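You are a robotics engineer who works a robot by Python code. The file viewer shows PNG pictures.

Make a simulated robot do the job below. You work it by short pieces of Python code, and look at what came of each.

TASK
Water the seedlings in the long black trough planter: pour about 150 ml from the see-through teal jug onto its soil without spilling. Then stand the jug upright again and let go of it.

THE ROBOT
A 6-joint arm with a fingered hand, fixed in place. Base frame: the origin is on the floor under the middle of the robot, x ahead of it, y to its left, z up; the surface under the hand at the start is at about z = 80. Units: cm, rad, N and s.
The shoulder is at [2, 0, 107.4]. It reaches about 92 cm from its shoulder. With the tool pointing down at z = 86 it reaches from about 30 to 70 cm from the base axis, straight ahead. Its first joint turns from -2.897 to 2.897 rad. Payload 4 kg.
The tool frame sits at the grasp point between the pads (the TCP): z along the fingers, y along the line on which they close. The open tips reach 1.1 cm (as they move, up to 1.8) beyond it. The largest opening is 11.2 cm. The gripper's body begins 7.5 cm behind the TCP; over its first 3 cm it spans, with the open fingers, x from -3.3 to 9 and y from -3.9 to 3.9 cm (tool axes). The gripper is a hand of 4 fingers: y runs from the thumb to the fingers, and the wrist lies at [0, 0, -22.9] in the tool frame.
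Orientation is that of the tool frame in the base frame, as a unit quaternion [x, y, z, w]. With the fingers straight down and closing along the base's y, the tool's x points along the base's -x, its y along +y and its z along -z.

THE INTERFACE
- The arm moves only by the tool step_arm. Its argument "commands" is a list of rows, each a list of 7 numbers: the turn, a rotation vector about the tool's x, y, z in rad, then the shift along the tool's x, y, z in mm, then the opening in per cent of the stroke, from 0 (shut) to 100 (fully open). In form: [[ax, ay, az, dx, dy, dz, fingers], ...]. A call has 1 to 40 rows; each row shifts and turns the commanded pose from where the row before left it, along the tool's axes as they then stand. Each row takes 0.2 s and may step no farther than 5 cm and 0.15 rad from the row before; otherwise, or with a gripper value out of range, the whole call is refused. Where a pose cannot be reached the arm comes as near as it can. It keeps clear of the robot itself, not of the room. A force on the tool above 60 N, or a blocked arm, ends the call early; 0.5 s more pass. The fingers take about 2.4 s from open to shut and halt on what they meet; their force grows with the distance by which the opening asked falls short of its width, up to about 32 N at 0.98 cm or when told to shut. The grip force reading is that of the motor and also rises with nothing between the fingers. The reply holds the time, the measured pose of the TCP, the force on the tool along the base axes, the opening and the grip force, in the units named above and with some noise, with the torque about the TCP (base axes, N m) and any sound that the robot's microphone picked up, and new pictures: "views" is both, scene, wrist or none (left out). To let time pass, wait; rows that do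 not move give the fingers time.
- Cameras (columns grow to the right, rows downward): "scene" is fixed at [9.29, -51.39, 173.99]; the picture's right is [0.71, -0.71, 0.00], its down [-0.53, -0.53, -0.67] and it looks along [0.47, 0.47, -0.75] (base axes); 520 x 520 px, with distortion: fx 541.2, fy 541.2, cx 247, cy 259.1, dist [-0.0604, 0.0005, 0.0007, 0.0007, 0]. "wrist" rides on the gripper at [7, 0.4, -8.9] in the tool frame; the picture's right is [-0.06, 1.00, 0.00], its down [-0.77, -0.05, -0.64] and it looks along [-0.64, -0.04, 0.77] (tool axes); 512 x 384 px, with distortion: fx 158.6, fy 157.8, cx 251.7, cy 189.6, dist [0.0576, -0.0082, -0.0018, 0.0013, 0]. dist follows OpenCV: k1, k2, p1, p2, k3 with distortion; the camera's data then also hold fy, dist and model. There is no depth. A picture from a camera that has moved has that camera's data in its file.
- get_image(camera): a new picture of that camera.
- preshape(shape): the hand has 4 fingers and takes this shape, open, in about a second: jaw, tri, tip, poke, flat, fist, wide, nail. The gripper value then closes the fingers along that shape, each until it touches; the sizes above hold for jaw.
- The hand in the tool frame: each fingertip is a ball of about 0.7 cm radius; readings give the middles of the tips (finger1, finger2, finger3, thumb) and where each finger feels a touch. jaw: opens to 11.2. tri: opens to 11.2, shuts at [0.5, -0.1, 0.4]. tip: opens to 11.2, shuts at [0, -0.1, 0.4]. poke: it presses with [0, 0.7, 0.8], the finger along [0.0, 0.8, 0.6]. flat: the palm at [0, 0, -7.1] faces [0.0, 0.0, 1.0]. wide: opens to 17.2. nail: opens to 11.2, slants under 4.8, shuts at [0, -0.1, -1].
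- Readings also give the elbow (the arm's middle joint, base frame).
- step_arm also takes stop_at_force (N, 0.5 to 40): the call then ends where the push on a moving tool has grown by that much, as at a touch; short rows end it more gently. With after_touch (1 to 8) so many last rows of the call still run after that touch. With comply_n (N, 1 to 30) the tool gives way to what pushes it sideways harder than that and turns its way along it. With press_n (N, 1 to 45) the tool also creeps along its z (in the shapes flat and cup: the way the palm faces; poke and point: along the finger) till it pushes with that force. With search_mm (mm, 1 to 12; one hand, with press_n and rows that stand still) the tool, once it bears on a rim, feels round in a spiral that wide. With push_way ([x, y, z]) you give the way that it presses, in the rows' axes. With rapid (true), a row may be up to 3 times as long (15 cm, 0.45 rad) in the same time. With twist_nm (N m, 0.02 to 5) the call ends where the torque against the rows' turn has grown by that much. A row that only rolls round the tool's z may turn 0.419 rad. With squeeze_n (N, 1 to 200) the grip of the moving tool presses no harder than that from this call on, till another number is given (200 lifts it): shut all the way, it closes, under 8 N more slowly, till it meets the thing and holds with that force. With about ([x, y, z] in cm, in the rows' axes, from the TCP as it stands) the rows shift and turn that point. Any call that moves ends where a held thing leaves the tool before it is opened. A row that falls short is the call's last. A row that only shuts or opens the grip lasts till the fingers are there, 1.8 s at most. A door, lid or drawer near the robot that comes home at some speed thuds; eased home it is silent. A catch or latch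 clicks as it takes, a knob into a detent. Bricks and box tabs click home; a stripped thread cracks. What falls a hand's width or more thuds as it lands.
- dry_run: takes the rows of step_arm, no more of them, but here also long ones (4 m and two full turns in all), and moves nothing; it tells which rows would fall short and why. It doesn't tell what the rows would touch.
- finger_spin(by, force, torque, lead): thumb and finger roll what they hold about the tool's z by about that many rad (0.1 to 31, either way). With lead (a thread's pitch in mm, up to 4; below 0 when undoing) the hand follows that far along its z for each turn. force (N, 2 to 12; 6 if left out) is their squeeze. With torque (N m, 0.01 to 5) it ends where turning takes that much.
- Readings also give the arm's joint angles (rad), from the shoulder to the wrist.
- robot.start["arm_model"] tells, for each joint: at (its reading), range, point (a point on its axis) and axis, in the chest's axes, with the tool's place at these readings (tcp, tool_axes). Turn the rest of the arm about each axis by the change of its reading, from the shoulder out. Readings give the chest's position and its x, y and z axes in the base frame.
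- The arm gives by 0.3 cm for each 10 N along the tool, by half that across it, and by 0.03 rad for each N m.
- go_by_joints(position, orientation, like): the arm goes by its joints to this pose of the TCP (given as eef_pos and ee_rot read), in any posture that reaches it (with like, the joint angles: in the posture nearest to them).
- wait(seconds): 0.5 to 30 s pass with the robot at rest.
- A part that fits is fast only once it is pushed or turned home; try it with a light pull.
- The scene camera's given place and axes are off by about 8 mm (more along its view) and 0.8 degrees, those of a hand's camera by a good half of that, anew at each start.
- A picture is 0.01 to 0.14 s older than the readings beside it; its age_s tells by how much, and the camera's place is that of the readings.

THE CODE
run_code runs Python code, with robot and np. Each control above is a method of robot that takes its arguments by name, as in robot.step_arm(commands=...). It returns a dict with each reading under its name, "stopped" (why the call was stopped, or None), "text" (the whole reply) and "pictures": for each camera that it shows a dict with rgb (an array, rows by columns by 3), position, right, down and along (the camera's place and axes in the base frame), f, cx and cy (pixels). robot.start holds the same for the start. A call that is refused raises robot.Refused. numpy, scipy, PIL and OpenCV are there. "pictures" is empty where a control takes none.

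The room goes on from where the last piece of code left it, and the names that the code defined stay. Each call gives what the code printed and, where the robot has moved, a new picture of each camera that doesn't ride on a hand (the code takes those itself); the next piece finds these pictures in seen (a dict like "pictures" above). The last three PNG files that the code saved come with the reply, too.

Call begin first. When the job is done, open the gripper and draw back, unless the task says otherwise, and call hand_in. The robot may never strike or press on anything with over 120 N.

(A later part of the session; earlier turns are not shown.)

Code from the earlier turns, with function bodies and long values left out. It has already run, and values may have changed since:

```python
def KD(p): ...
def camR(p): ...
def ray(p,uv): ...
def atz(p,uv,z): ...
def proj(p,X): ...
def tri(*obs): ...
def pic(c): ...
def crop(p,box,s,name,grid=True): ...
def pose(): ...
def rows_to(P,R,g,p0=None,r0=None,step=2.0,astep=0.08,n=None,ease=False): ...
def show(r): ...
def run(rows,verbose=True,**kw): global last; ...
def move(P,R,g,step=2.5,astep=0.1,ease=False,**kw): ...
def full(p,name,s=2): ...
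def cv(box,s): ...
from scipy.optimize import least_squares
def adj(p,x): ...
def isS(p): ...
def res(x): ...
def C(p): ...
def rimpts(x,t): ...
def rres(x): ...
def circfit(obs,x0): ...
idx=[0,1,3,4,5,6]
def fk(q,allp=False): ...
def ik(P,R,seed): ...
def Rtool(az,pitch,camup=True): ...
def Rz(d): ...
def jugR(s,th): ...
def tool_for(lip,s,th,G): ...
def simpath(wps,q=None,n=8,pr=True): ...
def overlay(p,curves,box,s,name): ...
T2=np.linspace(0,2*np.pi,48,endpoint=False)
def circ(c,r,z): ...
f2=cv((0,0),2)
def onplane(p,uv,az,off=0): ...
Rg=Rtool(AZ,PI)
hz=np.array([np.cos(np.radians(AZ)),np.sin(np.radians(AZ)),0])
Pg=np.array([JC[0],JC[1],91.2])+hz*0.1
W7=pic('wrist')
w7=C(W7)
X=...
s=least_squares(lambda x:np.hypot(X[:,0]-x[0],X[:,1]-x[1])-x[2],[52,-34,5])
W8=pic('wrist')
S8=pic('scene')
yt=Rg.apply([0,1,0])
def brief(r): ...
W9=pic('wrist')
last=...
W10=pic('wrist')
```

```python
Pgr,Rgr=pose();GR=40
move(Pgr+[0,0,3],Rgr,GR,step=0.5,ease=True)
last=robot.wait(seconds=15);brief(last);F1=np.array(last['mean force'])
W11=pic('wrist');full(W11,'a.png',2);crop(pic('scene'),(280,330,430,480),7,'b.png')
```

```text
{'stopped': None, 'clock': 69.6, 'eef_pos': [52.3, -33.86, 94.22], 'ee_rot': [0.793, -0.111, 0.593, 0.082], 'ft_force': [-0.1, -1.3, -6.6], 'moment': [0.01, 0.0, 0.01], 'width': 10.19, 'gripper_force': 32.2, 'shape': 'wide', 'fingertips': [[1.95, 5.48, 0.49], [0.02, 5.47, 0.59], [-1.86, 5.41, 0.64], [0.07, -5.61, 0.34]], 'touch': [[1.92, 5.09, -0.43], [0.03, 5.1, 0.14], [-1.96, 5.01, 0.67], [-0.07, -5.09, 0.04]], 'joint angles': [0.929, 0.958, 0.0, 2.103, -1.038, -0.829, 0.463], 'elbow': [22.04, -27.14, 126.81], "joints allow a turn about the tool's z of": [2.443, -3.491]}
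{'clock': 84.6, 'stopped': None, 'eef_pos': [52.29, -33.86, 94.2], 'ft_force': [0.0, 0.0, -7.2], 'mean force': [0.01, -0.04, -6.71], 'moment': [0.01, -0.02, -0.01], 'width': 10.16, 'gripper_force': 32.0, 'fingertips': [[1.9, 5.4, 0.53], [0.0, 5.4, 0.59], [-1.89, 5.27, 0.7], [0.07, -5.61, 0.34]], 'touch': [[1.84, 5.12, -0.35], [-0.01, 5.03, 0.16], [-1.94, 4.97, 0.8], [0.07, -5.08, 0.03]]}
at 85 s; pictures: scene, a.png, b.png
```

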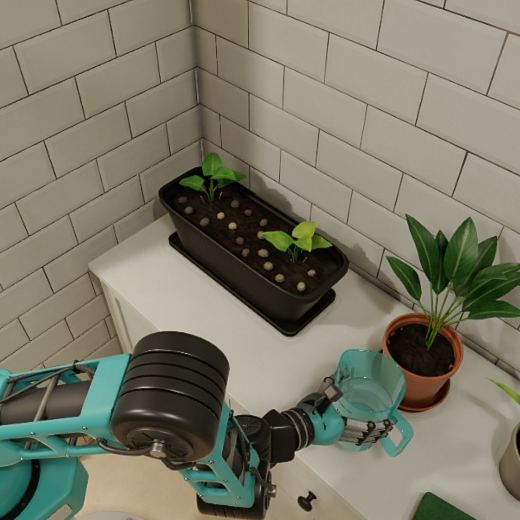

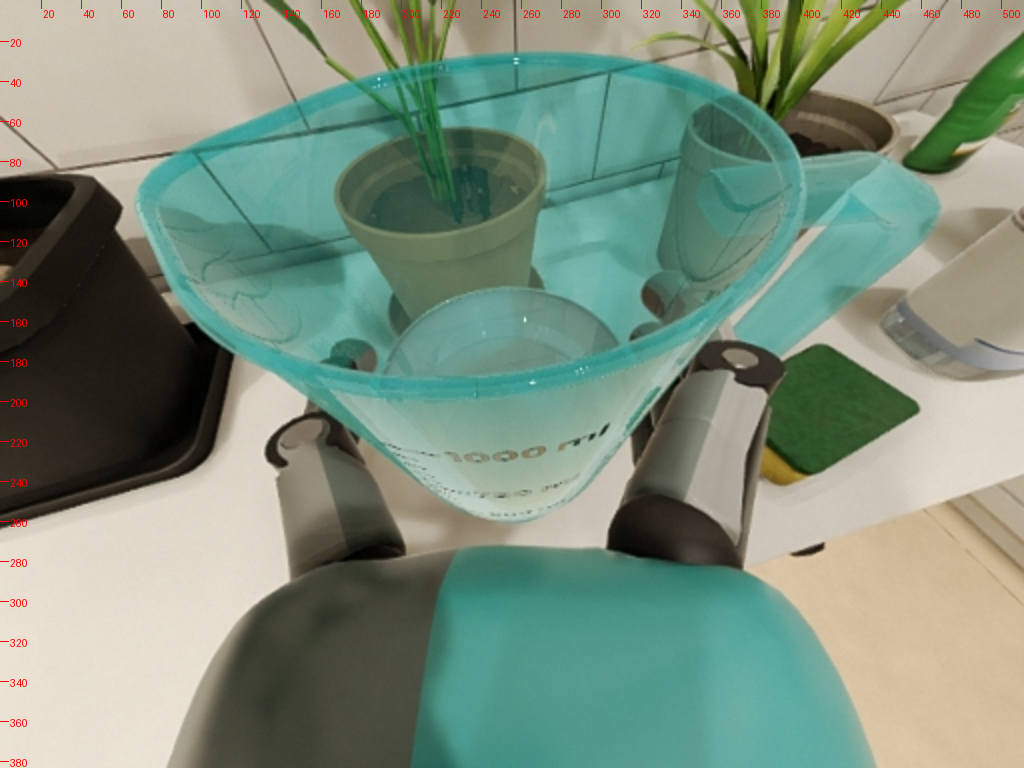

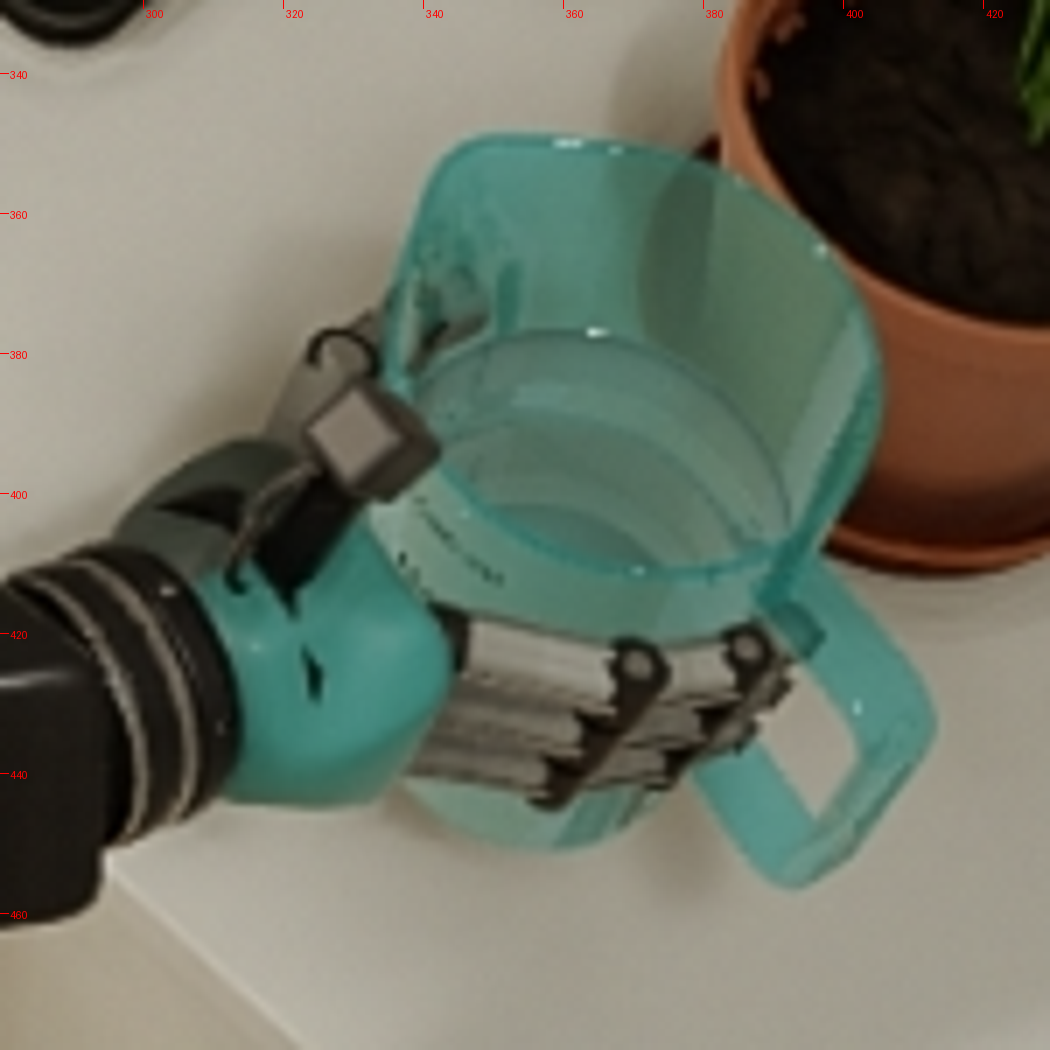

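```python
w11=C(W11);Pn,Rn=pose()
zr=97.55+Pn[2]-Pgr[2]
X=np.array([atz(w11,f2(*q),zr) for q in [(300,368),(380,385),(460,390),(560,378),(660,345),(740,295),(785,240),(800,190),(785,140),(720,95),(620,65),(520,58),(420,68)]])
s=least_squares(lambda x:np.hypot(X[:,0]-x[0],X[:,1]-x[1])-x[2],[52,-34,5]);print(s.x,s.fun)
Xs=np.array([atz(w11,f2(*q),zr) for q in [(250,128),(200,152),(160,178),(143,205),(152,250),(172,292),(220,335)]])
d=Xs[:,:2]-s.x[:2];print(np.hypot(*d.T),np.degrees(np.arctan2(d[:,1],d[:,0])))
print('handle',np.degrees(np.arctan2(*(atz(w11,f2(915,180),zr-1)[:2]-s.x[:2])[::-1])))
SP=75.
Oj=np.array([52.57,-33.85,79.7])+(Pn-Pgr)
Oj[:2]=0.5*Oj[:2]+0.5*s.x[:2]
G=(Rz(-SP).apply(Pn-Oj),Rz(-SP)*Rn);print(Oj,G[0])
LIP=np.array([6.15,0,17.85])
# jug surface + hand samples in jug frame
prof=[(0,3.9),(2.5,4.1),(4.8,4.25),(5.4,4.95),(8,5.05),(11,5.15),(14,5.25),(17.85,5.35)]
hs=np.linspace(0,17.85,25);rs=np.interp(hs,*zip(*prof))
JP=np.vstack([np.c_[r*np.cos(T2),r*np.sin(T2),h+0*T2] for h,r in zip(hs,rs)]+[LIP[None]])
HB=[([0,-5.6,0.4],0.9),([0,-5.9,-0.8],1.1),([0,-5.1,-3.4],1.3),([0,-4,-5.5],1.2),([0,-1,-9],3.6),([0,1,-9],3.6),([0,0,-13],4),([0,-4.5,-13],2.5),([0,0,-17],4.2),([0,0,-22.9],6),([7,0.4,-8.9],2.2)]
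def boxd(X,lo,hi): return np.linalg.norm(np.maximum(0,np.maximum(np.array(lo)-X,X-np.array(hi))),axis=-1)
obs={'trough':([58.8,-15.8,79],[76.5,31,95]),'seed1':([65,-11,90],[78,0,100.5]),'leafA':([65.5,-3,90],[71,4,97]),'seed2':([64,14.5,90],[78,29,101]),'table':([42.5,-100,0],[85,38,79.7]),'pot':([59.5,-44,79],[77,-27,94]),'bigleaf':([64,-50,94],[85,-21,125])}
def clear(P,R):
    Rj=R*G[1].inv();o=P-Rj.apply(G[0]);X=o+Rj.apply(JP);out={}
    for k,(lo,hi) in obs.items():
        out[k]=round(float(min(boxd(X,lo,hi).min(),min(boxd(P+R.apply(c),lo,hi)-r for c,r in HB))),1)
    return out
q=np.array(last['joint angles'])
for s_ in (52,56,60):
  for th,lip in [(0,[55,-2,118]),(20,[60,3,112]),(35,[63,6,107.5]),(45,[64.8,7.5,105]),(50,[65,7.5,104]),(58,[65,7.5,102.6]),(63,[65,7.5,102])]:
    P,R=tool_for(lip,s_,th,G);q,e=ik(P,R,[-0.4,0.7,0,1.9,1.2,-0.3,1.5]);print(s_,th,P.round(1),q[idx].round(2),round(e,2),clear(P,R))
```

```text
[ 52.434 -33.856   5.264] [-0.101 -0.058 -0.     0.038  0.054  0.047  0.025  0.035  0.052 -0.101 -0.114  0.013  0.11 ]
[5.351 5.654 5.849 5.736 5.337 5.221 5.178] [ 53.3    65.88   76.367  86.    102.067 115.872 130.348]
handle -110.04769952002032
[ 52.437 -33.928  82.76 ] [ 0.028  0.16  11.44 ]
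52 0 [ 51.1  -6.7 111.6] [-0.43  0.44  2.36  1.12 -0.32  2.66] 0.0 {'trough': 6.3, 'seed1': 9.8, 'leafA': 11.3, 'seed2': 20.6, 'table': 20.5, 'pot': 18.9, 'bigleaf': 13.7}
52 20 [ 55.   -3.2 108.1] [-0.51  0.64  2.14  1.22 -0.17  2.36] 0.0 {'trough': 2.7, 'seed1': 6.4, 'leafA': 8.3, 'seed2': 14.0, 'table': 16.3, 'pot': 18.3, 'bigleaf': 14.2}
52 35 [ 57.5  -0.8 105.8] [-0.54  0.79  1.96  1.29 -0.08  2.09] 0.0 {'trough': 1.4, 'seed1': 3.8, 'leafA': 5.7, 'seed2': 10.3, 'table': 14.5, 'pot': 18.5, 'bigleaf': 14.4}
52 45 [ 59.2   0.6 104.8] [-0.56  0.87  1.83  1.34 -0.04  1.88] 0.0 {'trough': 0.7, 'seed1': 2.0, 'leafA': 4.3, 'seed2': 8.1, 'table': 14.3, 'pot': 18.7, 'bigleaf': 14.2}
52 50 [ 59.4   0.6 104.6] [-0.56  0.9   1.8   1.36 -0.03  1.8 ] 0.0 {'trough': 1.1, 'seed1': 1.7, 'leafA': 3.9, 'seed2': 7.5, 'table': 14.5, 'pot': 18.4, 'bigleaf': 13.8}
52 58 [ 59.5   0.8 104.4] [-0.57  0.94  1.77  1.4  -0.02  1.67] 0.0 {'trough': 2.0, 'seed1': 1.5, 'leafA': 3.7, 'seed2': 6.8, 'table': 15.3, 'pot': 18.3, 'bigleaf': 13.6}
52 63 [ 59.6   0.9 104.5] [-0.57  0.95  1.74  1.43 -0.02  1.58] 0.0 {'trough': 2.6, 'seed1': 1.5, 'leafA': 3.8, 'seed2': 6.5, 'table': 16.2, 'pot': 18.4, 'bigleaf': 13.5}
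56 0 [ 51.4  -7.  111.6] [-0.39  0.41  2.39  1.07 -0.41  2.62] 0.0 {'trough': 6.1, 'seed1': 9.5, 'leafA': 11.1, 'seed2': 20.6, 'table': 20.5, 'pot': 18.6, 'bigleaf': 13.3}
56 20 [ 55.4  -3.5 108.1] [-0.48  0.62  2.19  1.18 -0.26  2.34] 0.0 {'trough': 2.2, 'seed1': 5.8, 'leafA': 7.9, 'seed2': 14.1, 'table': 16.3, 'pot': 17.7, 'bigleaf': 13.6}
56 35 [ 58.   -1.1 105.8] [-0.52  0.77  2.01  1.25 -0.17  2.09] 0.0 {'trough': 0.6, 'seed1': 3.3, 'leafA': 5.2, 'seed2': 10.5, 'table': 14.5, 'pot': 17.8, 'bigleaf': 13.4}
56 45 [ 59.7   0.2 104.8] [-0.54  0.85  1.89  1.3  -0.13  1.9 ] 0.0 {'trough': 0.0, 'seed1': 1.5, 'leafA': 3.8, 'seed2': 8.1, 'table': 14.3, 'pot': 18.0, 'bigleaf': 13.1}
56 50 [ 59.9   0.3 104.6] [-0.54  0.88  1.86  1.33 -0.12  1.82] 0.0 {'trough': 0.4, 'seed1': 1.3, 'leafA': 3.7, 'seed2': 7.6, 'table': 14.5, 'pot': 17.7, 'bigleaf': 12.8}
56 58 [ 60.    0.4 104.4] [-0.55  0.91  1.83  1.37 -0.11  1.69] 0.0 {'trough': 1.4, 'seed1': 1.1, 'leafA': 3.5, 'seed2': 7.0, 'table': 15.3, 'pot': 17.6, 'bigleaf': 12.5}
56 63 [ 60.1   0.6 104.5] [-0.55  0.93  1.81  1.4  -0.1   1.61] 0.0 {'trough': 2.2, 'seed1': 1.2, 'leafA': 3.5, 'seed2': 6.7, 'table': 16.2, 'pot': 17.7, 'bigleaf': 12.4}
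60 0 [ 51.8  -7.2 111.6] [-0.34  0.39  2.42  1.   -0.51  2.55] 0.0 {'trough': 5.9, 'seed1': 9.1, 'leafA': 10.8, 'seed2': 20.6, 'table': 20.5, 'pot': 18.3, 'bigleaf': 12.9}
60 20 [ 55.9  -3.8 108.1] [-0.44  0.6   2.22  1.14 -0.36  2.32] 0.0 {'trough': 1.7, 'seed1': 5.3, 'leafA': 7.5, 'seed2': 14.2, 'table': 16.3, 'pot': 17.2, 'bigleaf': 13.0}
60 35 [ 58.5  -1.4 105.8] [-0.49  0.75  2.06  1.22 -0.27  2.09] 0.0 {'trough': 0.0, 'seed1': 2.7, 'leafA': 4.6, 'seed2': 10.7, 'table': 14.5, 'pot': 17.1, 'bigleaf': 12.5}
60 45 [ 60.2  -0.1 104.8] [-0.51  0.83  1.94  1.27 -0.22  1.9 ] 0.0 {'trough': 0.0, 'seed1': 1.0, 'leafA': 3.2, 'seed2': 8.1, 'table': 14.3, 'pot': 17.4, 'bigleaf': 12.2}
60 50 [ 60.4  -0.1 104.6] [-0.52  0.86  1.92  1.3  -0.21  1.83] 0.0 {'trough': 0.0, 'seed1': 0.8, 'leafA': 3.1, 'seed2': 7.6, 'table': 14.5, 'pot': 17.2, 'bigleaf': 11.8}
60 58 [ 60.5   0.1 104.4] [-0.53  0.89  1.89  1.34 -0.2   1.71] 0.0 {'trough': 0.6, 'seed1': 0.7, 'leafA': 3.2, 'seed2': 7.1, 'table': 15.3, 'pot': 17.1, 'bigleaf': 11.5}
60 63 [ 60.6   0.2 104.5] [-0.53  0.91  1.87  1.37 -0.19  1.63] 0.0 {'trough': 1.5, 'seed1': 0.8, 'leafA': 3.2, 'seed2': 6.9, 'table': 16.2, 'pot': 17.2, 'bigleaf': 11.3}
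at 85 s; pictures: none, as the robot has not moved
```

```python
SS=51.
TH=[0,20,35,45,50,58,64]
LX=[54.5,59.5,62.5,64.0,64.4,64.4,64.4];LY=[1,4.5,7,8.2,8.5,8.5,8.5];LZ=[116,112,108.3,105.9,104.6,103.0,102.0]
def lip_at(th): return np.array([np.interp(th,TH,L) for L in (LX,LY,LZ)])
def pp(th): return tool_for(lip_at(th),SS,th,G)
q=np.array([-0.4,0.5,0,2.3,1.1,-0.3,2.6])
for th in (0,10,20,30,35,40,45,50,54,58,62):
    P,R=pp(th);q,e=ik(P,R,q);print(th,P.round(1),q[idx].round(2),round(e,2),clear(P,R))
P0,R0=pp(0)
wps=[([52,-33,104],Rn),([51.5,-20,109],Rz(-10)*Rn),(P0,R0)]
simpath(wps,n=4)
for P,R in wps: print(clear(np.array(P,float),R))
```

```text
0 [ 50.5  -3.7 109.6] [-0.53  0.51  2.36  1.19 -0.24  2.78] 0.0 {'trough': 5.3, 'seed1': 10.1, 'leafA': 11.1, 'seed2': 17.8, 'table': 18.5, 'pot': 21.4, 'bigleaf': 16.5}
10 [ 52.4  -2.7 108.8] [-0.54  0.58  2.25  1.21 -0.17  2.58] 0.0 {'trough': 4.2, 'seed1': 8.5, 'leafA': 10.2, 'seed2': 15.3, 'table': 17.1, 'pot': 20.6, 'bigleaf': 16.3}
20 [ 54.4  -1.6 108.1] [-0.55  0.65  2.13  1.24 -0.11  2.37] 0.0 {'trough': 3.3, 'seed1': 7.0, 'leafA': 8.8, 'seed2': 13.0, 'table': 16.3, 'pot': 20.1, 'bigleaf': 15.9}
30 [ 56.   -0.3 107. ] [-0.57  0.73  2.01  1.28 -0.06  2.18] 0.0 {'trough': 2.7, 'seed1': 5.5, 'leafA': 7.4, 'seed2': 10.9, 'table': 15.5, 'pot': 19.9, 'bigleaf': 15.9}
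35 [ 56.9   0.3 106.6] [-0.58  0.78  1.95  1.31 -0.03  2.08] 0.0 {'trough': 2.4, 'seed1': 4.7, 'leafA': 6.7, 'seed2': 9.9, 'table': 15.3, 'pot': 19.9, 'bigleaf': 15.7}
40 [ 57.6   0.9 106.1] [-0.58  0.82  1.89  1.33 -0.01  1.98] 0.0 {'trough': 2.2, 'seed1': 4.0, 'leafA': 6.2, 'seed2': 9.1, 'table': 15.2, 'pot': 19.8, 'bigleaf': 15.6}
45 [ 58.3   1.4 105.7] [-0.59  0.86  1.83  1.36  0.    1.88] 0.0 {'trough': 2.1, 'seed1': 3.3, 'leafA': 5.5, 'seed2': 8.0, 'table': 15.2, 'pot': 19.9, 'bigleaf': 15.4}
50 [ 58.7   1.7 105.2] [-0.59  0.89  1.79  1.38  0.01  1.79] 0.0 {'trough': 2.1, 'seed1': 2.7, 'leafA': 4.8, 'seed2': 7.0, 'table': 15.1, 'pot': 19.8, 'bigleaf': 15.3}
54 [ 58.7   1.8 105. ] [-0.59  0.91  1.77  1.4   0.02  1.73] 0.0 {'trough': 2.5, 'seed1': 2.7, 'leafA': 4.6, 'seed2': 6.6, 'table': 15.4, 'pot': 19.7, 'bigleaf': 15.2}
58 [ 58.8   1.9 104.8] [-0.6   0.93  1.75  1.42  0.02  1.66] 0.0 {'trough': 2.7, 'seed1': 2.5, 'leafA': 4.5, 'seed2': 6.2, 'table': 15.7, 'pot': 19.7, 'bigleaf': 15.1}
62 [ 58.9   2.  104.7] [-0.6   0.95  1.73  1.45  0.02  1.59] 0.0 {'trough': 3.0, 'seed1': 2.4, 'leafA': 4.5, 'seed2': 5.9, 'table': 16.2, 'pot': 19.7, 'bigleaf': 15.0}
[ 0.92  0.89  2.13 -0.99 -0.81  0.53] 0.0 elbow [ 22. -26. 129.] w [ 26. -31. 107.] [ 31. -28. 103.]
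[ 0.92  0.81  2.14 -0.94 -0.78  0.6 ] 0.0 elbow [ 21. -24. 131.] w [ 26. -31. 110.] [ 31. -27. 106.]
[ 0.91  0.74  2.15 -0.88 -0.75  0.68] 0.0 elbow [ 20. -23. 134.] w [ 25. -30. 113.] [ 31. -27. 108.]
[ 0.9   0.67  2.16 -0.83 -0.71  0.75] 0.0 elbow [ 19. -21. 136.] w [ 25. -29. 115.] [ 31. -27. 110.]
--
[ 0.81  0.59  2.25 -0.71 -0.81  0.86] 0.0 elbow [ 19. -18. 138.] w [ 26. -25. 117.] [ 31. -23. 112.]
[ 0.68  0.5   2.33 -0.5  -0.9   1.08] 0.0 elbow [ 19. -14. 140.] w [ 27. -20. 119.] [ 31. -19. 113.]
[ 0.5   0.42  2.38 -0.15 -0.94  1.43] 0.0 elbow [ 19.  -9. 141.] w [ 29. -14. 121.] [ 31. -15. 114.]
[ 0.27  0.37  2.42  0.28 -0.91  1.84] 0.0 elbow [ 19.  -5. 142.] w [ 30.  -8. 122.] [ 32. -10. 115.]
--
[-0.    0.41  2.46  0.75 -0.81  2.33] 0.0 elbow [ 21.   0. 142.] w [ 31.   0. 121.] [ 32.  -5. 116.]
[-0.22  0.45  2.47  1.01 -0.64  2.61] 0.0 elbow [ 22.   4. 141.] w [ 30.   6. 120.] [ 33.   0. 116.]
[-0.39  0.48  2.43  1.13 -0.44  2.74] 0.0 elbow [ 22.   8. 140.] w [ 30.  11. 119.] [ 33.   5. 116.]
[-0.53  0.51  2.36  1.19 -0.24  2.78] 0.0 elbow [ 21.  11. 139.] w [ 29.  16. 119.] [ 34.  10. 116.]
--
{'trough': 14.0, 'seed1': 19.4, 'leafA': 27.1, 'seed2': 42.1, 'table': 12.9, 'pot': 3.3, 'bigleaf': 6.5}
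{'trough': 5.1, 'seed1': 11.6, 'leafA': 18.1, 'seed2': 30.7, 'table': 17.9, 'pot': 7.5, 'bigleaf': 7.1}
{'trough': 5.3, 'seed1': 10.1, 'leafA': 11.1, 'seed2': 17.8, 'table': 18.5, 'pot': 21.4, 'bigleaf': 16.5}
at 85 s; pictures: none, as the robot has not moved
```

```python
SS=53.5;LZ=[116,112.2,108.6,106.2,104.9,103.2,102.2]
P0,R0=pp(0)
wps=[([52,-33,105],Rn),([51.5,-20,110],Rz(-10)*Rn),(P0,R0)]
for P,R in wps:
    rows=rows_to(P,R,GR,step=1.6,astep=0.04,ease=True)
    run(rows)
last=robot.wait(seconds=15);brief(last);F2=np.array(last['mean force'])
W12=pic('wrist');full(W12,'a.png',2);S12=pic('scene');full(S12,'b.png',2)
```

```text
{'stopped': None, 'clock': 87.0, 'eef_pos': [51.96, -32.96, 104.87], 'ee_rot': [0.793, -0.11, 0.593, 0.08], 'ft_force': [0.1, -0.3, -6.6], 'moment': [0.01, 0.03, 0.01], 'width': 10.16, 'gripper_force': 32.2, 'shape': 'wide', 'fingertips': [[1.9, 5.4, 0.53], [0.0, 5.4, 0.59], [-1.89, 5.27, 0.7], [0.07, -5.61, 0.34]], 'touch': [[1.94, 5.04, -0.38], [0.01, 5.02, 0.13], [-1.98, 5.03, 0.76], [0.02, -5.07, -0.05]], 'joint angles': [0.894, 0.641, 0.0, 2.157, -0.808, -0.695, 0.784], 'elbow': [18.28, -20.3, 136.39], "joints allow a turn about the tool's z of": [2.094, -3.665]}
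{'stopped': None, 'clock': 90.1, 'eef_pos': [51.62, -19.96, 110.14], 'ee_rot': [0.781, -0.181, 0.583, 0.13], 'ft_force': [-0.5, -0.4, -6.6], 'moment': [0.03, -0.03, -0.01], 'width': 10.16, 'gripper_force': 32.0, 'shape': 'wide', 'fingertips': [[1.9, 5.4, 0.53], [0.0, 5.4, 0.59], [-1.89, 5.27, 0.7], [0.07, -5.61, 0.34]], 'touch': [[1.89, 5.17, -0.36], [0.0, 5.04, 0.16], [-1.9, 4.91, 0.82], [0.0, -5.07, 0.01]], 'joint angles': [0.274, 0.339, 0.0, 2.402, 0.257, -0.859, 1.824], 'elbow': [17.75, -4.22, 142.71], "joints allow a turn about the tool's z of": [1.222, -4.712]}
{'stopped': None, 'clock': 93.7, 'eef_pos': [50.73, -3.83, 109.45], 'ee_rot': [0.758, -0.254, 0.57, 0.192], 'ft_force': [-0.3, -0.5, -7.0], 'moment': [-0.04, -0.01, 0.0], 'width': 10.16, 'gripper_force': 32.4, 'shape': 'wide', 'fingertips': [[1.9, 5.4, 0.53], [0.0, 5.4, 0.59], [-1.89, 5.27, 0.7], [0.07, -5.61, 0.34]], 'touch': [[1.9, 5.04, -0.3], [-0.04, 5.0, 0.28], [-1.95, 4.88, 0.81], [-0.09, -5.05, -0.01]], 'joint angles': [-0.517, 0.51, 0.0, 2.396, 1.187, -0.309, 2.786], 'elbow': [21.39, 10.87, 139.4], "joints allow a turn about the tool's z of": [0.175, -5.76]}
{'clock': 108.7, 'stopped': None, 'eef_pos': [50.73, -3.85, 109.45], 'ft_force': [0.1, 0.1, -5.5], 'mean force': [0.03, -0.03, -6.75], 'moment': [0.03, 0.02, 0.01], 'width': 10.12, 'gripper_force': 31.6, 'fingertips': [[1.9, 5.4, 0.53], [0.0, 5.4, 0.59], [-1.89, 5.27, 0.7], [0.07, -5.61, 0.34]], 'touch': [[1.85, 5.06, -0.38], [0.06, 5.01, 0.28], [-1.88, 4.82, 0.83], [-0.06, -5.02, -0.05]]}
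at 109 s; pictures: scene, a.png, b.png
```

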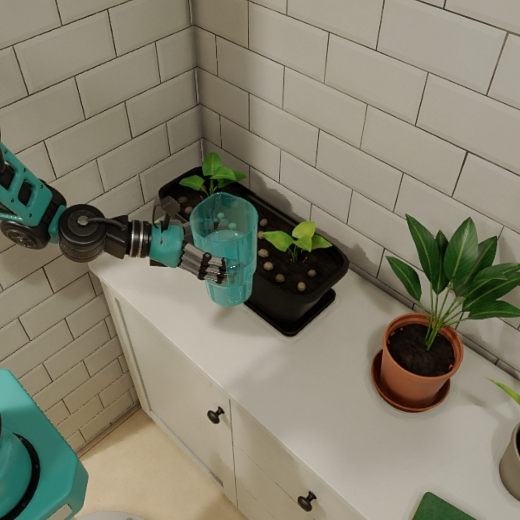

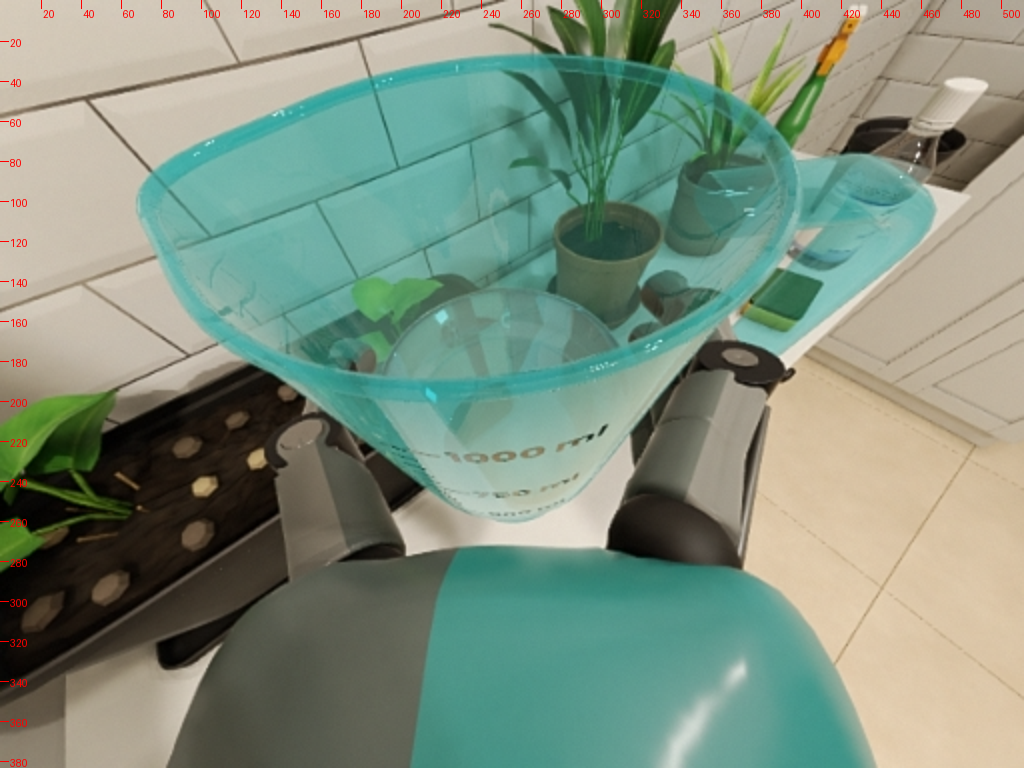

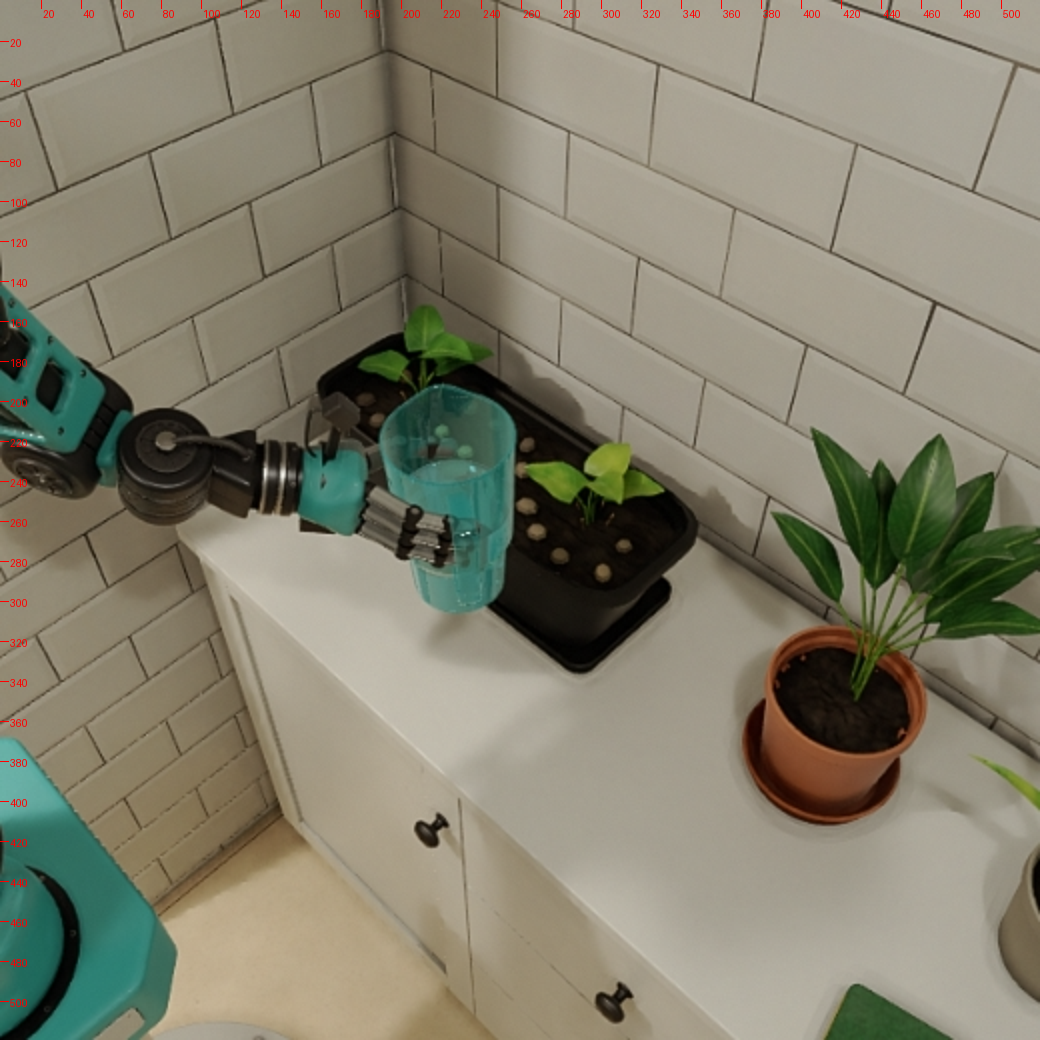

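```python
theta=0.
def tilt_rows(ths,t0):
    rows=[];p0,r0=pp(t0)
    for t in ths:
        p1,r1=pp(t);rows+=rows_to(p1,r1,GR,p0,r0,n=1);p0,r0=p1,r1
    return rows
def tilt(t1,n,hold=0,**kw):
    global theta
    s=(1-np.cos(np.pi*np.arange(1,n+1)/n))/2
    rows=tilt_rows(theta+(t1-theta)*s,theta)+[[0,0,0,0,0,0,GR]]*hold
    r=run(rows,verbose=False,**kw);theta=t1;return r
def jugstate():
    P,R=pose();Rj=R*G[1].inv();o=P-Rj.apply(G[0]);ax=Rj.apply([0,0,1])
    return dict(lip=(o+Rj.apply(LIP)).round(2),tilt=round(np.degrees(np.arccos(ax[2])),2),az=round(np.degrees(np.arctan2(ax[1],ax[0])),1))
print(robot.dry_run(commands=tilt_rows(np.arange(4,65,4),0))['text'])
tilt(38,26);last=robot.wait(seconds=6);brief(last);print(jugstate(),last['joint angles'])
W13=pic('wrist');S13=pic('scene')
lip=jugstate()['lip'];drop=np.array([[lip[0],lip[1],z] for z in np.linspace(lip[2],91.3,12)])
overlay(W13,[drop],(0,0,512,384),2,'a.png');overlay(S13,[drop],(130,130,350,340),5,'b.png')
```

```text
every row is in reach
fingertips at the last pose, as now bent (base frame): [[59.4, 0.6, 110.4], [58.1, -0.5, 109.6], [56.8, -1.6, 108.7], [60.9, 3.4, 99.7]]
{'clock': 120.0, 'stopped': None, 'eef_pos': [57.52, 0.36, 106.47], 'ft_force': [-1.3, 1.2, -7.2], 'mean force': [0.06, -0.07, -6.7], 'moment': [0.15, -0.1, -0.03], 'width': 10.1, 'gripper_force': 32.0, 'fingertips': [[1.9, 5.4, 0.53], [-0.05, 5.3, 0.63], [-1.89, 5.22, 0.73], [-0.03, -5.72, 0.5]], 'touch': [[1.89, 4.96, -0.36], [0.06, 4.9, 0.32], [-1.91, 4.89, 0.79], [0.06, -5.18, -0.05]]}
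{'lip': array([ 62.87,   7.31, 107.75]), 'tilt': np.float64(38.05), 'az': np.float64(53.6)} [-0.565, 0.782, 0.0, 1.951, 1.302, -0.075, 2.023]
at 120 s; pictures: scene, a.png, b.png
```

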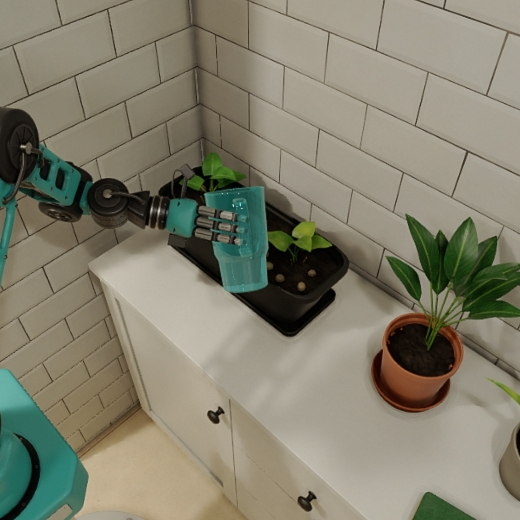

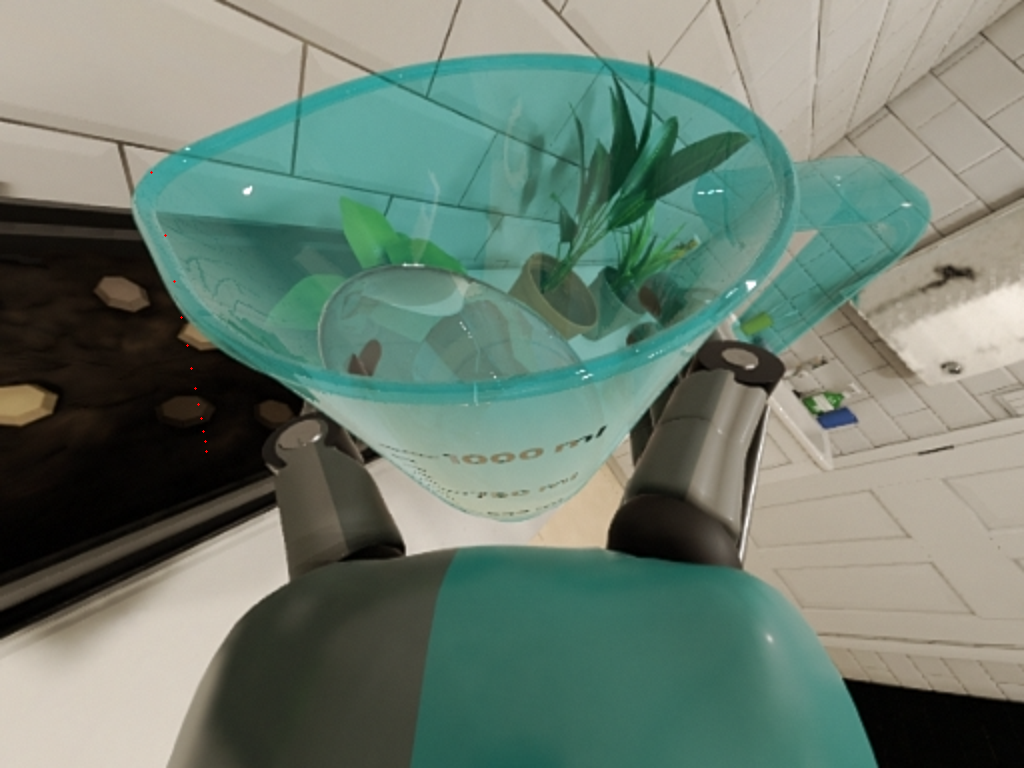

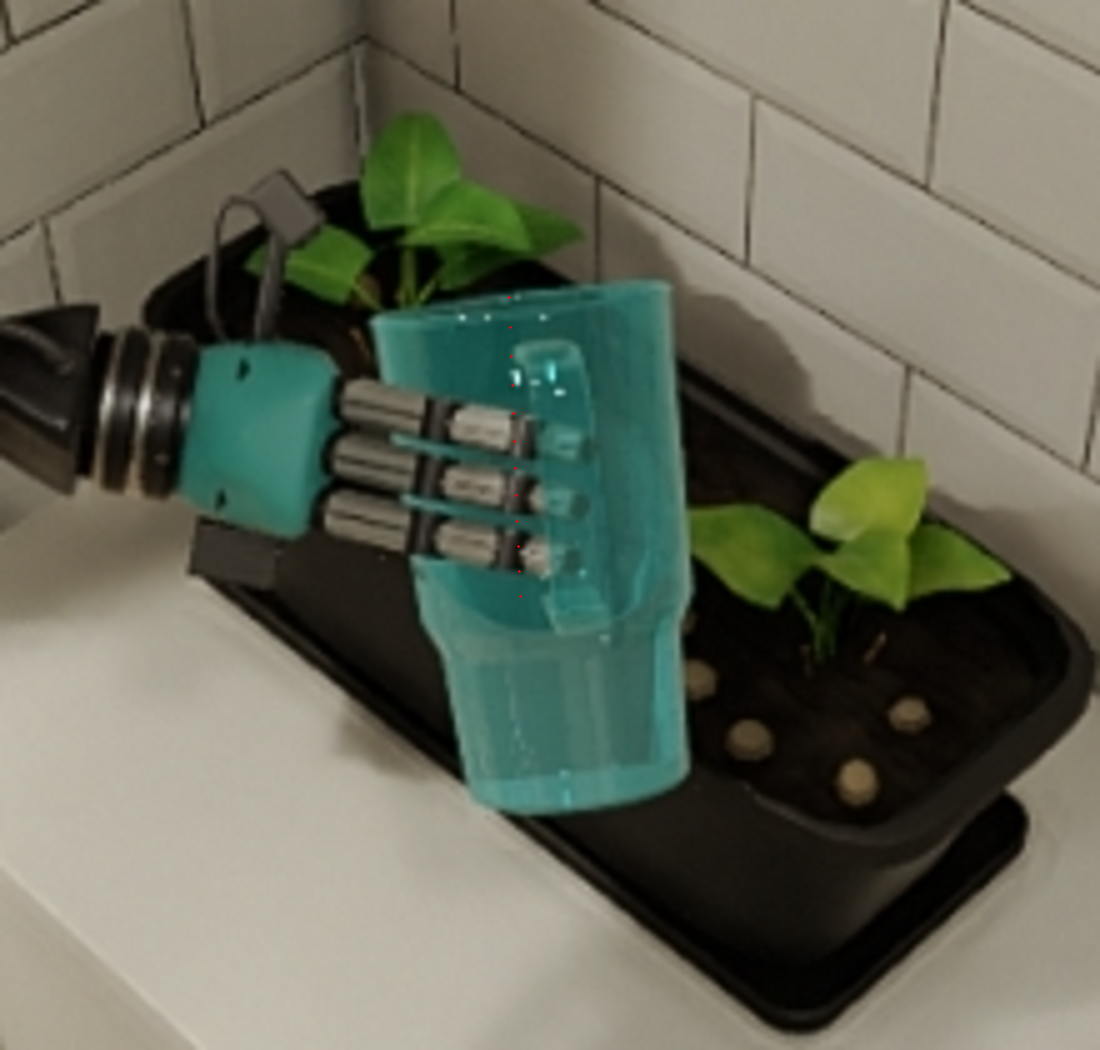

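```python
tilt(47,14,stop_at_force=4);last=robot.wait(seconds=6);brief(last);print(jugstate(),last['joint angles'],clear(*pose()))
def look(n='a.png'):
    Wp=pic('wrist');lip=jugstate()['lip'];drop=np.array([[lip[0],lip[1],z] for z in np.linspace(lip[2],91.3,12)])
    overlay(Wp,[drop],(0,40,340,330),3,n);return Wp
W14=look()
```

```text
{'clock': 129.2, 'stopped': None, 'eef_pos': [58.69, 1.18, 105.55], 'ft_force': [-0.1, -0.3, -6.6], 'mean force': [0.03, -0.06, -6.55], 'moment': [0.19, -0.1, 0.0], 'width': 9.04, 'gripper_force': 32.4, 'fingertips': [[1.99, 5.16, 0.48], [0.01, 5.3, 0.54], [-1.92, 5.19, 0.5], [0.01, -5.81, 0.16]], 'touch': [[1.87, 4.92, -0.47], [0.03, 4.85, 0.0], [-1.97, 4.79, 0.56], [0.07, -5.33, -0.19]]}
{'lip': array([ 64.11,   8.2 , 105.45]), 'tilt': np.float64(46.94), 'az': np.float64(53.5)} [-0.576, 0.852, 0.0, 1.859, 1.346, -0.045, 1.859] {'trough': 1.7, 'seed1': 2.8, 'leafA': 5.2, 'seed2': 7.7, 'table': 15.2, 'pot': 19.3, 'bigleaf': 14.7}
at 129 s; pictures: scene, a.png
```

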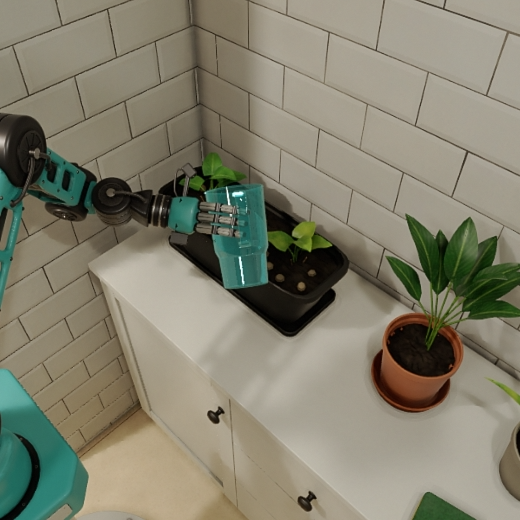

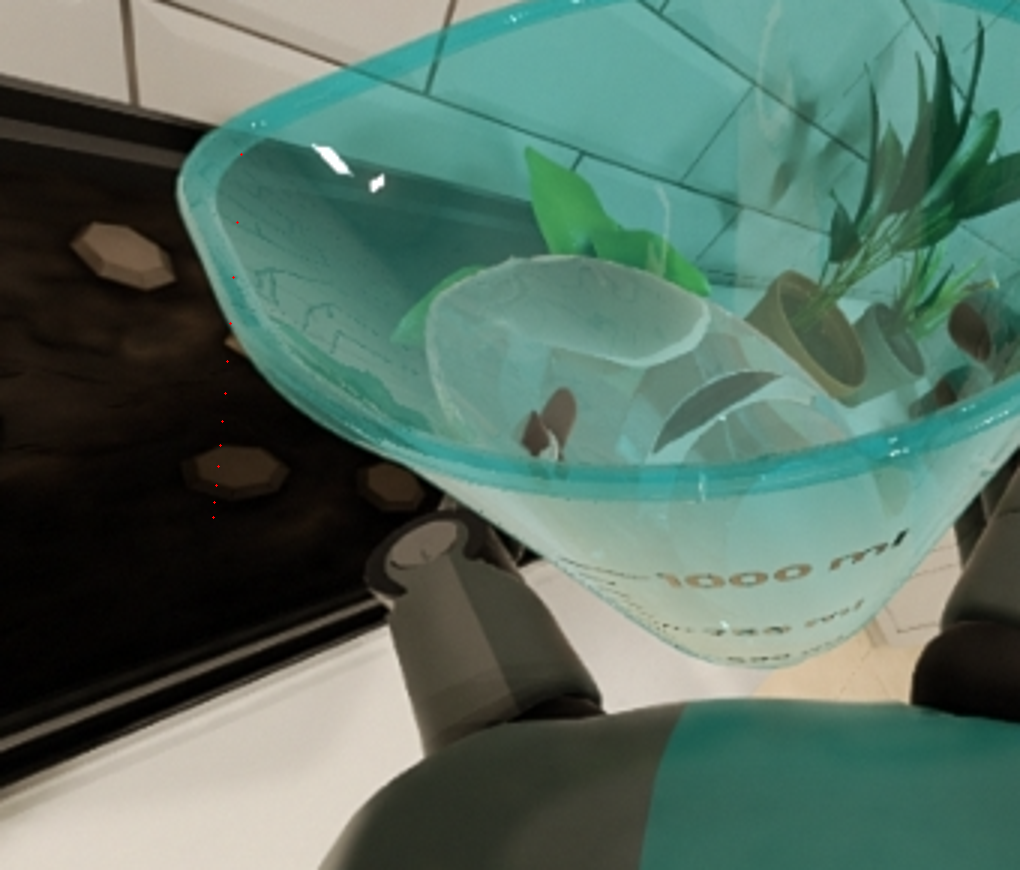

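```python
full(W14,'b.png',2)
for i in range(2):
    last=robot.wait(seconds=5);brief(last)
W15=pic('wrist');full(W15,'a.png',2);crop(pic('scene'),(150,150,330,320),6,'c.png')
```

```text
{'clock': 134.2, 'stopped': None, 'eef_pos': [58.69, 1.18, 105.55], 'ft_force': [-1.0, -0.6, -7.5], 'mean force': [-0.03, 0.02, -6.75], 'moment': [0.13, -0.11, -0.01], 'width': 9.04, 'gripper_force': 31.6, 'fingertips': [[1.99, 5.16, 0.48], [0.01, 5.3, 0.54], [-1.92, 5.19, 0.5], [0.01, -5.81, 0.16]], 'touch': [[1.85, 4.92, -0.43], [0.0, 4.85, 0.14], [-1.97, 4.74, 0.6], [-0.02, -5.28, -0.27]]}
{'clock': 139.2, 'stopped': None, 'eef_pos': [58.69, 1.18, 105.55], 'ft_force': [0.0, 0.8, -6.6], 'mean force': [0.09, 0.06, -6.67], 'moment': [0.17, -0.1, 0.01], 'width': 9.04, 'gripper_force': 31.3, 'fingertips': [[1.99, 5.16, 0.48], [0.01, 5.3, 0.54], [-1.92, 5.19, 0.5], [0.01, -5.81, 0.16]], 'touch': [[1.9, 4.94, -0.36], [0.09, 4.88, 0.07], [-1.88, 4.83, 0.59], [-0.06, -5.35, -0.1]]}
at 139 s; pictures: scene, b.png, a.png, c.png
```

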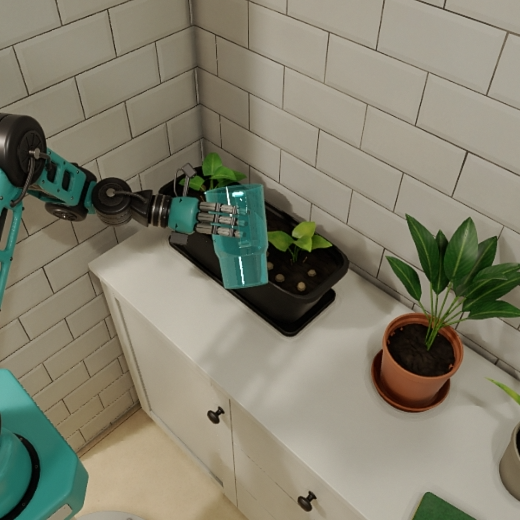

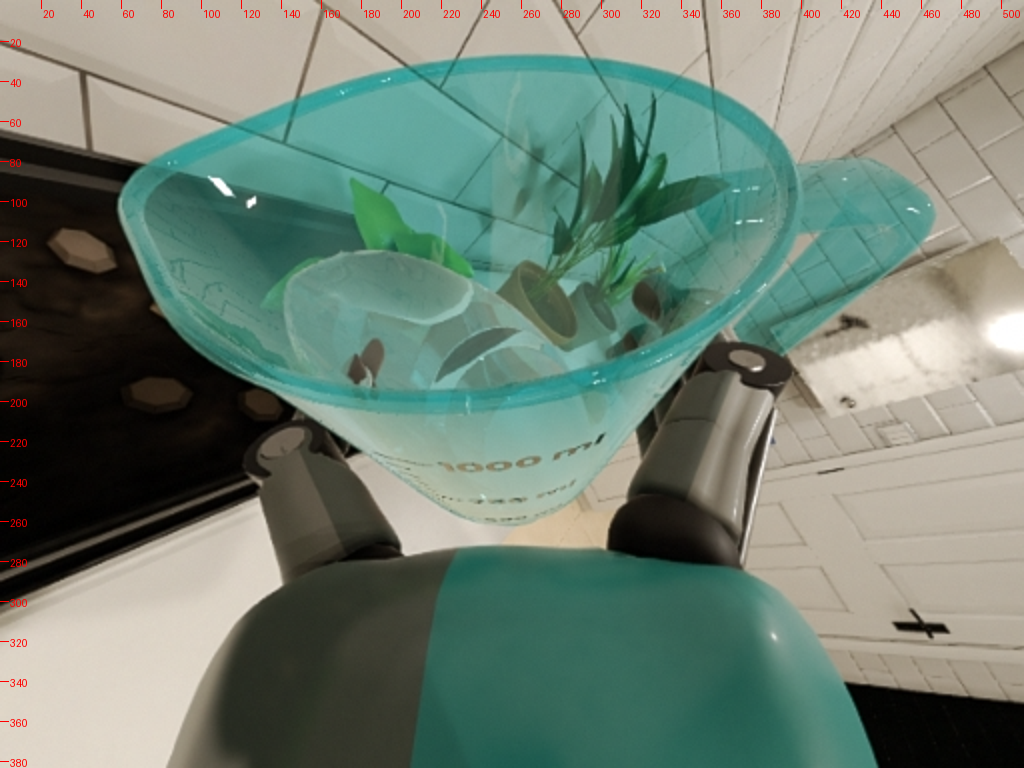

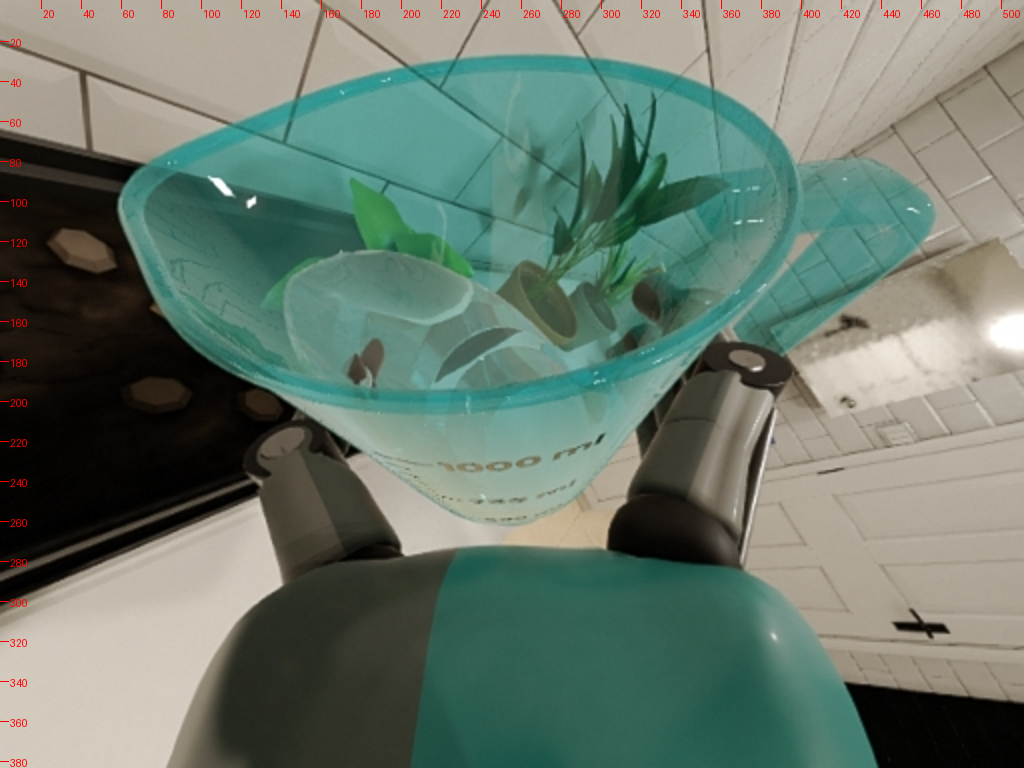

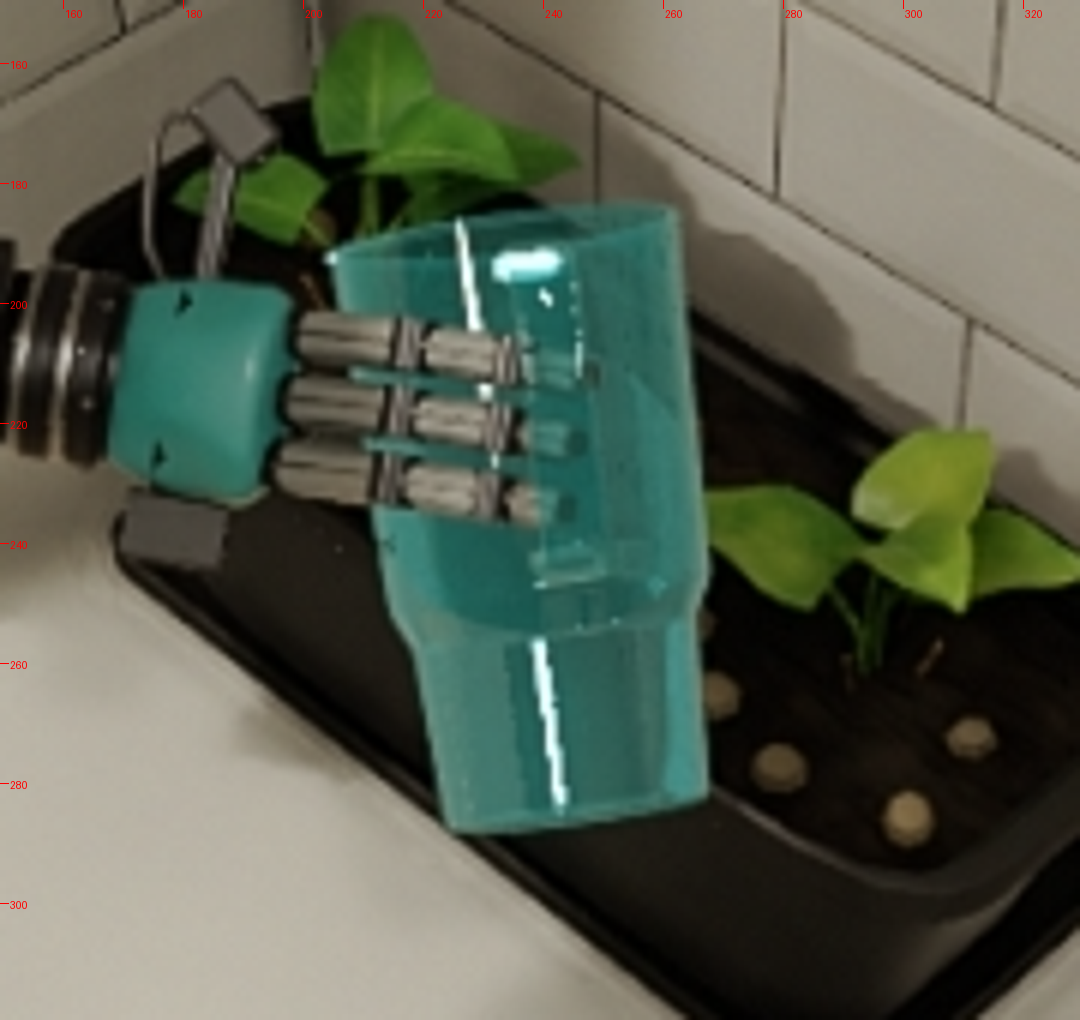

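```python
P,R=pose();Rj=R*G[1].inv();o=P-Rj.apply(G[0])
for h in (13,14,15,16,17): print(h,proj(C(W15),o+Rj.apply([5.25,0,h])))
tilt(51,8,hold=3);brief(last);W16=look('a.png')
last=robot.wait(seconds=4);brief(last);print(jugstate(),last['joint angles'],clear(*pose()));W17=look('b.png')
```

```text
13 [[168.464 170.114]]
14 [[159.852 159.418]]
15 [[149.467 146.571]]
16 [[136.69  130.825]]
17 [[120.585 111.038]]
{'clock': 141.4, 'stopped': None, 'eef_pos': [58.99, 1.42, 105.29], 'ft_force': [1.3, -0.2, -7.0], 'mean force': [0.08, 0.04, -6.72], 'moment': [0.15, -0.13, -0.01], 'width': 8.94, 'gripper_force': 32.4, 'fingertips': [[1.99, 5.16, 0.48], [-0.02, 5.13, 0.49], [-1.9, 5.15, 0.54], [-0.01, -5.8, 0.26]], 'touch': [[1.91, 4.92, -0.42], [0.02, 4.7, 0.14], [-1.96, 4.8, 0.52], [-0.01, -5.26, -0.29]]}
{'clock': 145.5, 'stopped': None, 'eef_pos': [58.99, 1.42, 105.29], 'ft_force': [-0.3, 0.3, -6.5], 'mean force': [0.05, -0.11, -6.71], 'moment': [0.18, -0.15, 0.04], 'width': 8.94, 'gripper_force': 32.6, 'fingertips': [[1.99, 5.16, 0.48], [-0.02, 5.13, 0.49], [-1.9, 5.15, 0.54], [-0.01, -5.8, 0.26]], 'touch': [[1.89, 4.92, -0.34], [0.05, 4.81, 0.11], [-1.93, 4.74, 0.47], [0.02, -5.3, -0.21]]}
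{'lip': array([ 64.37,   8.43, 104.52]), 'tilt': np.float64(51.31), 'az': np.float64(53.5)} [-0.578, 0.88, 0.0, 1.829, 1.367, -0.038, 1.784] {'trough': 1.9, 'seed1': 2.5, 'leafA': 4.7, 'seed2': 7.0, 'table': 15.4, 'pot': 19.3, 'bigleaf': 14.5}
at 146 s; pictures: scene, a.png, b.png
```

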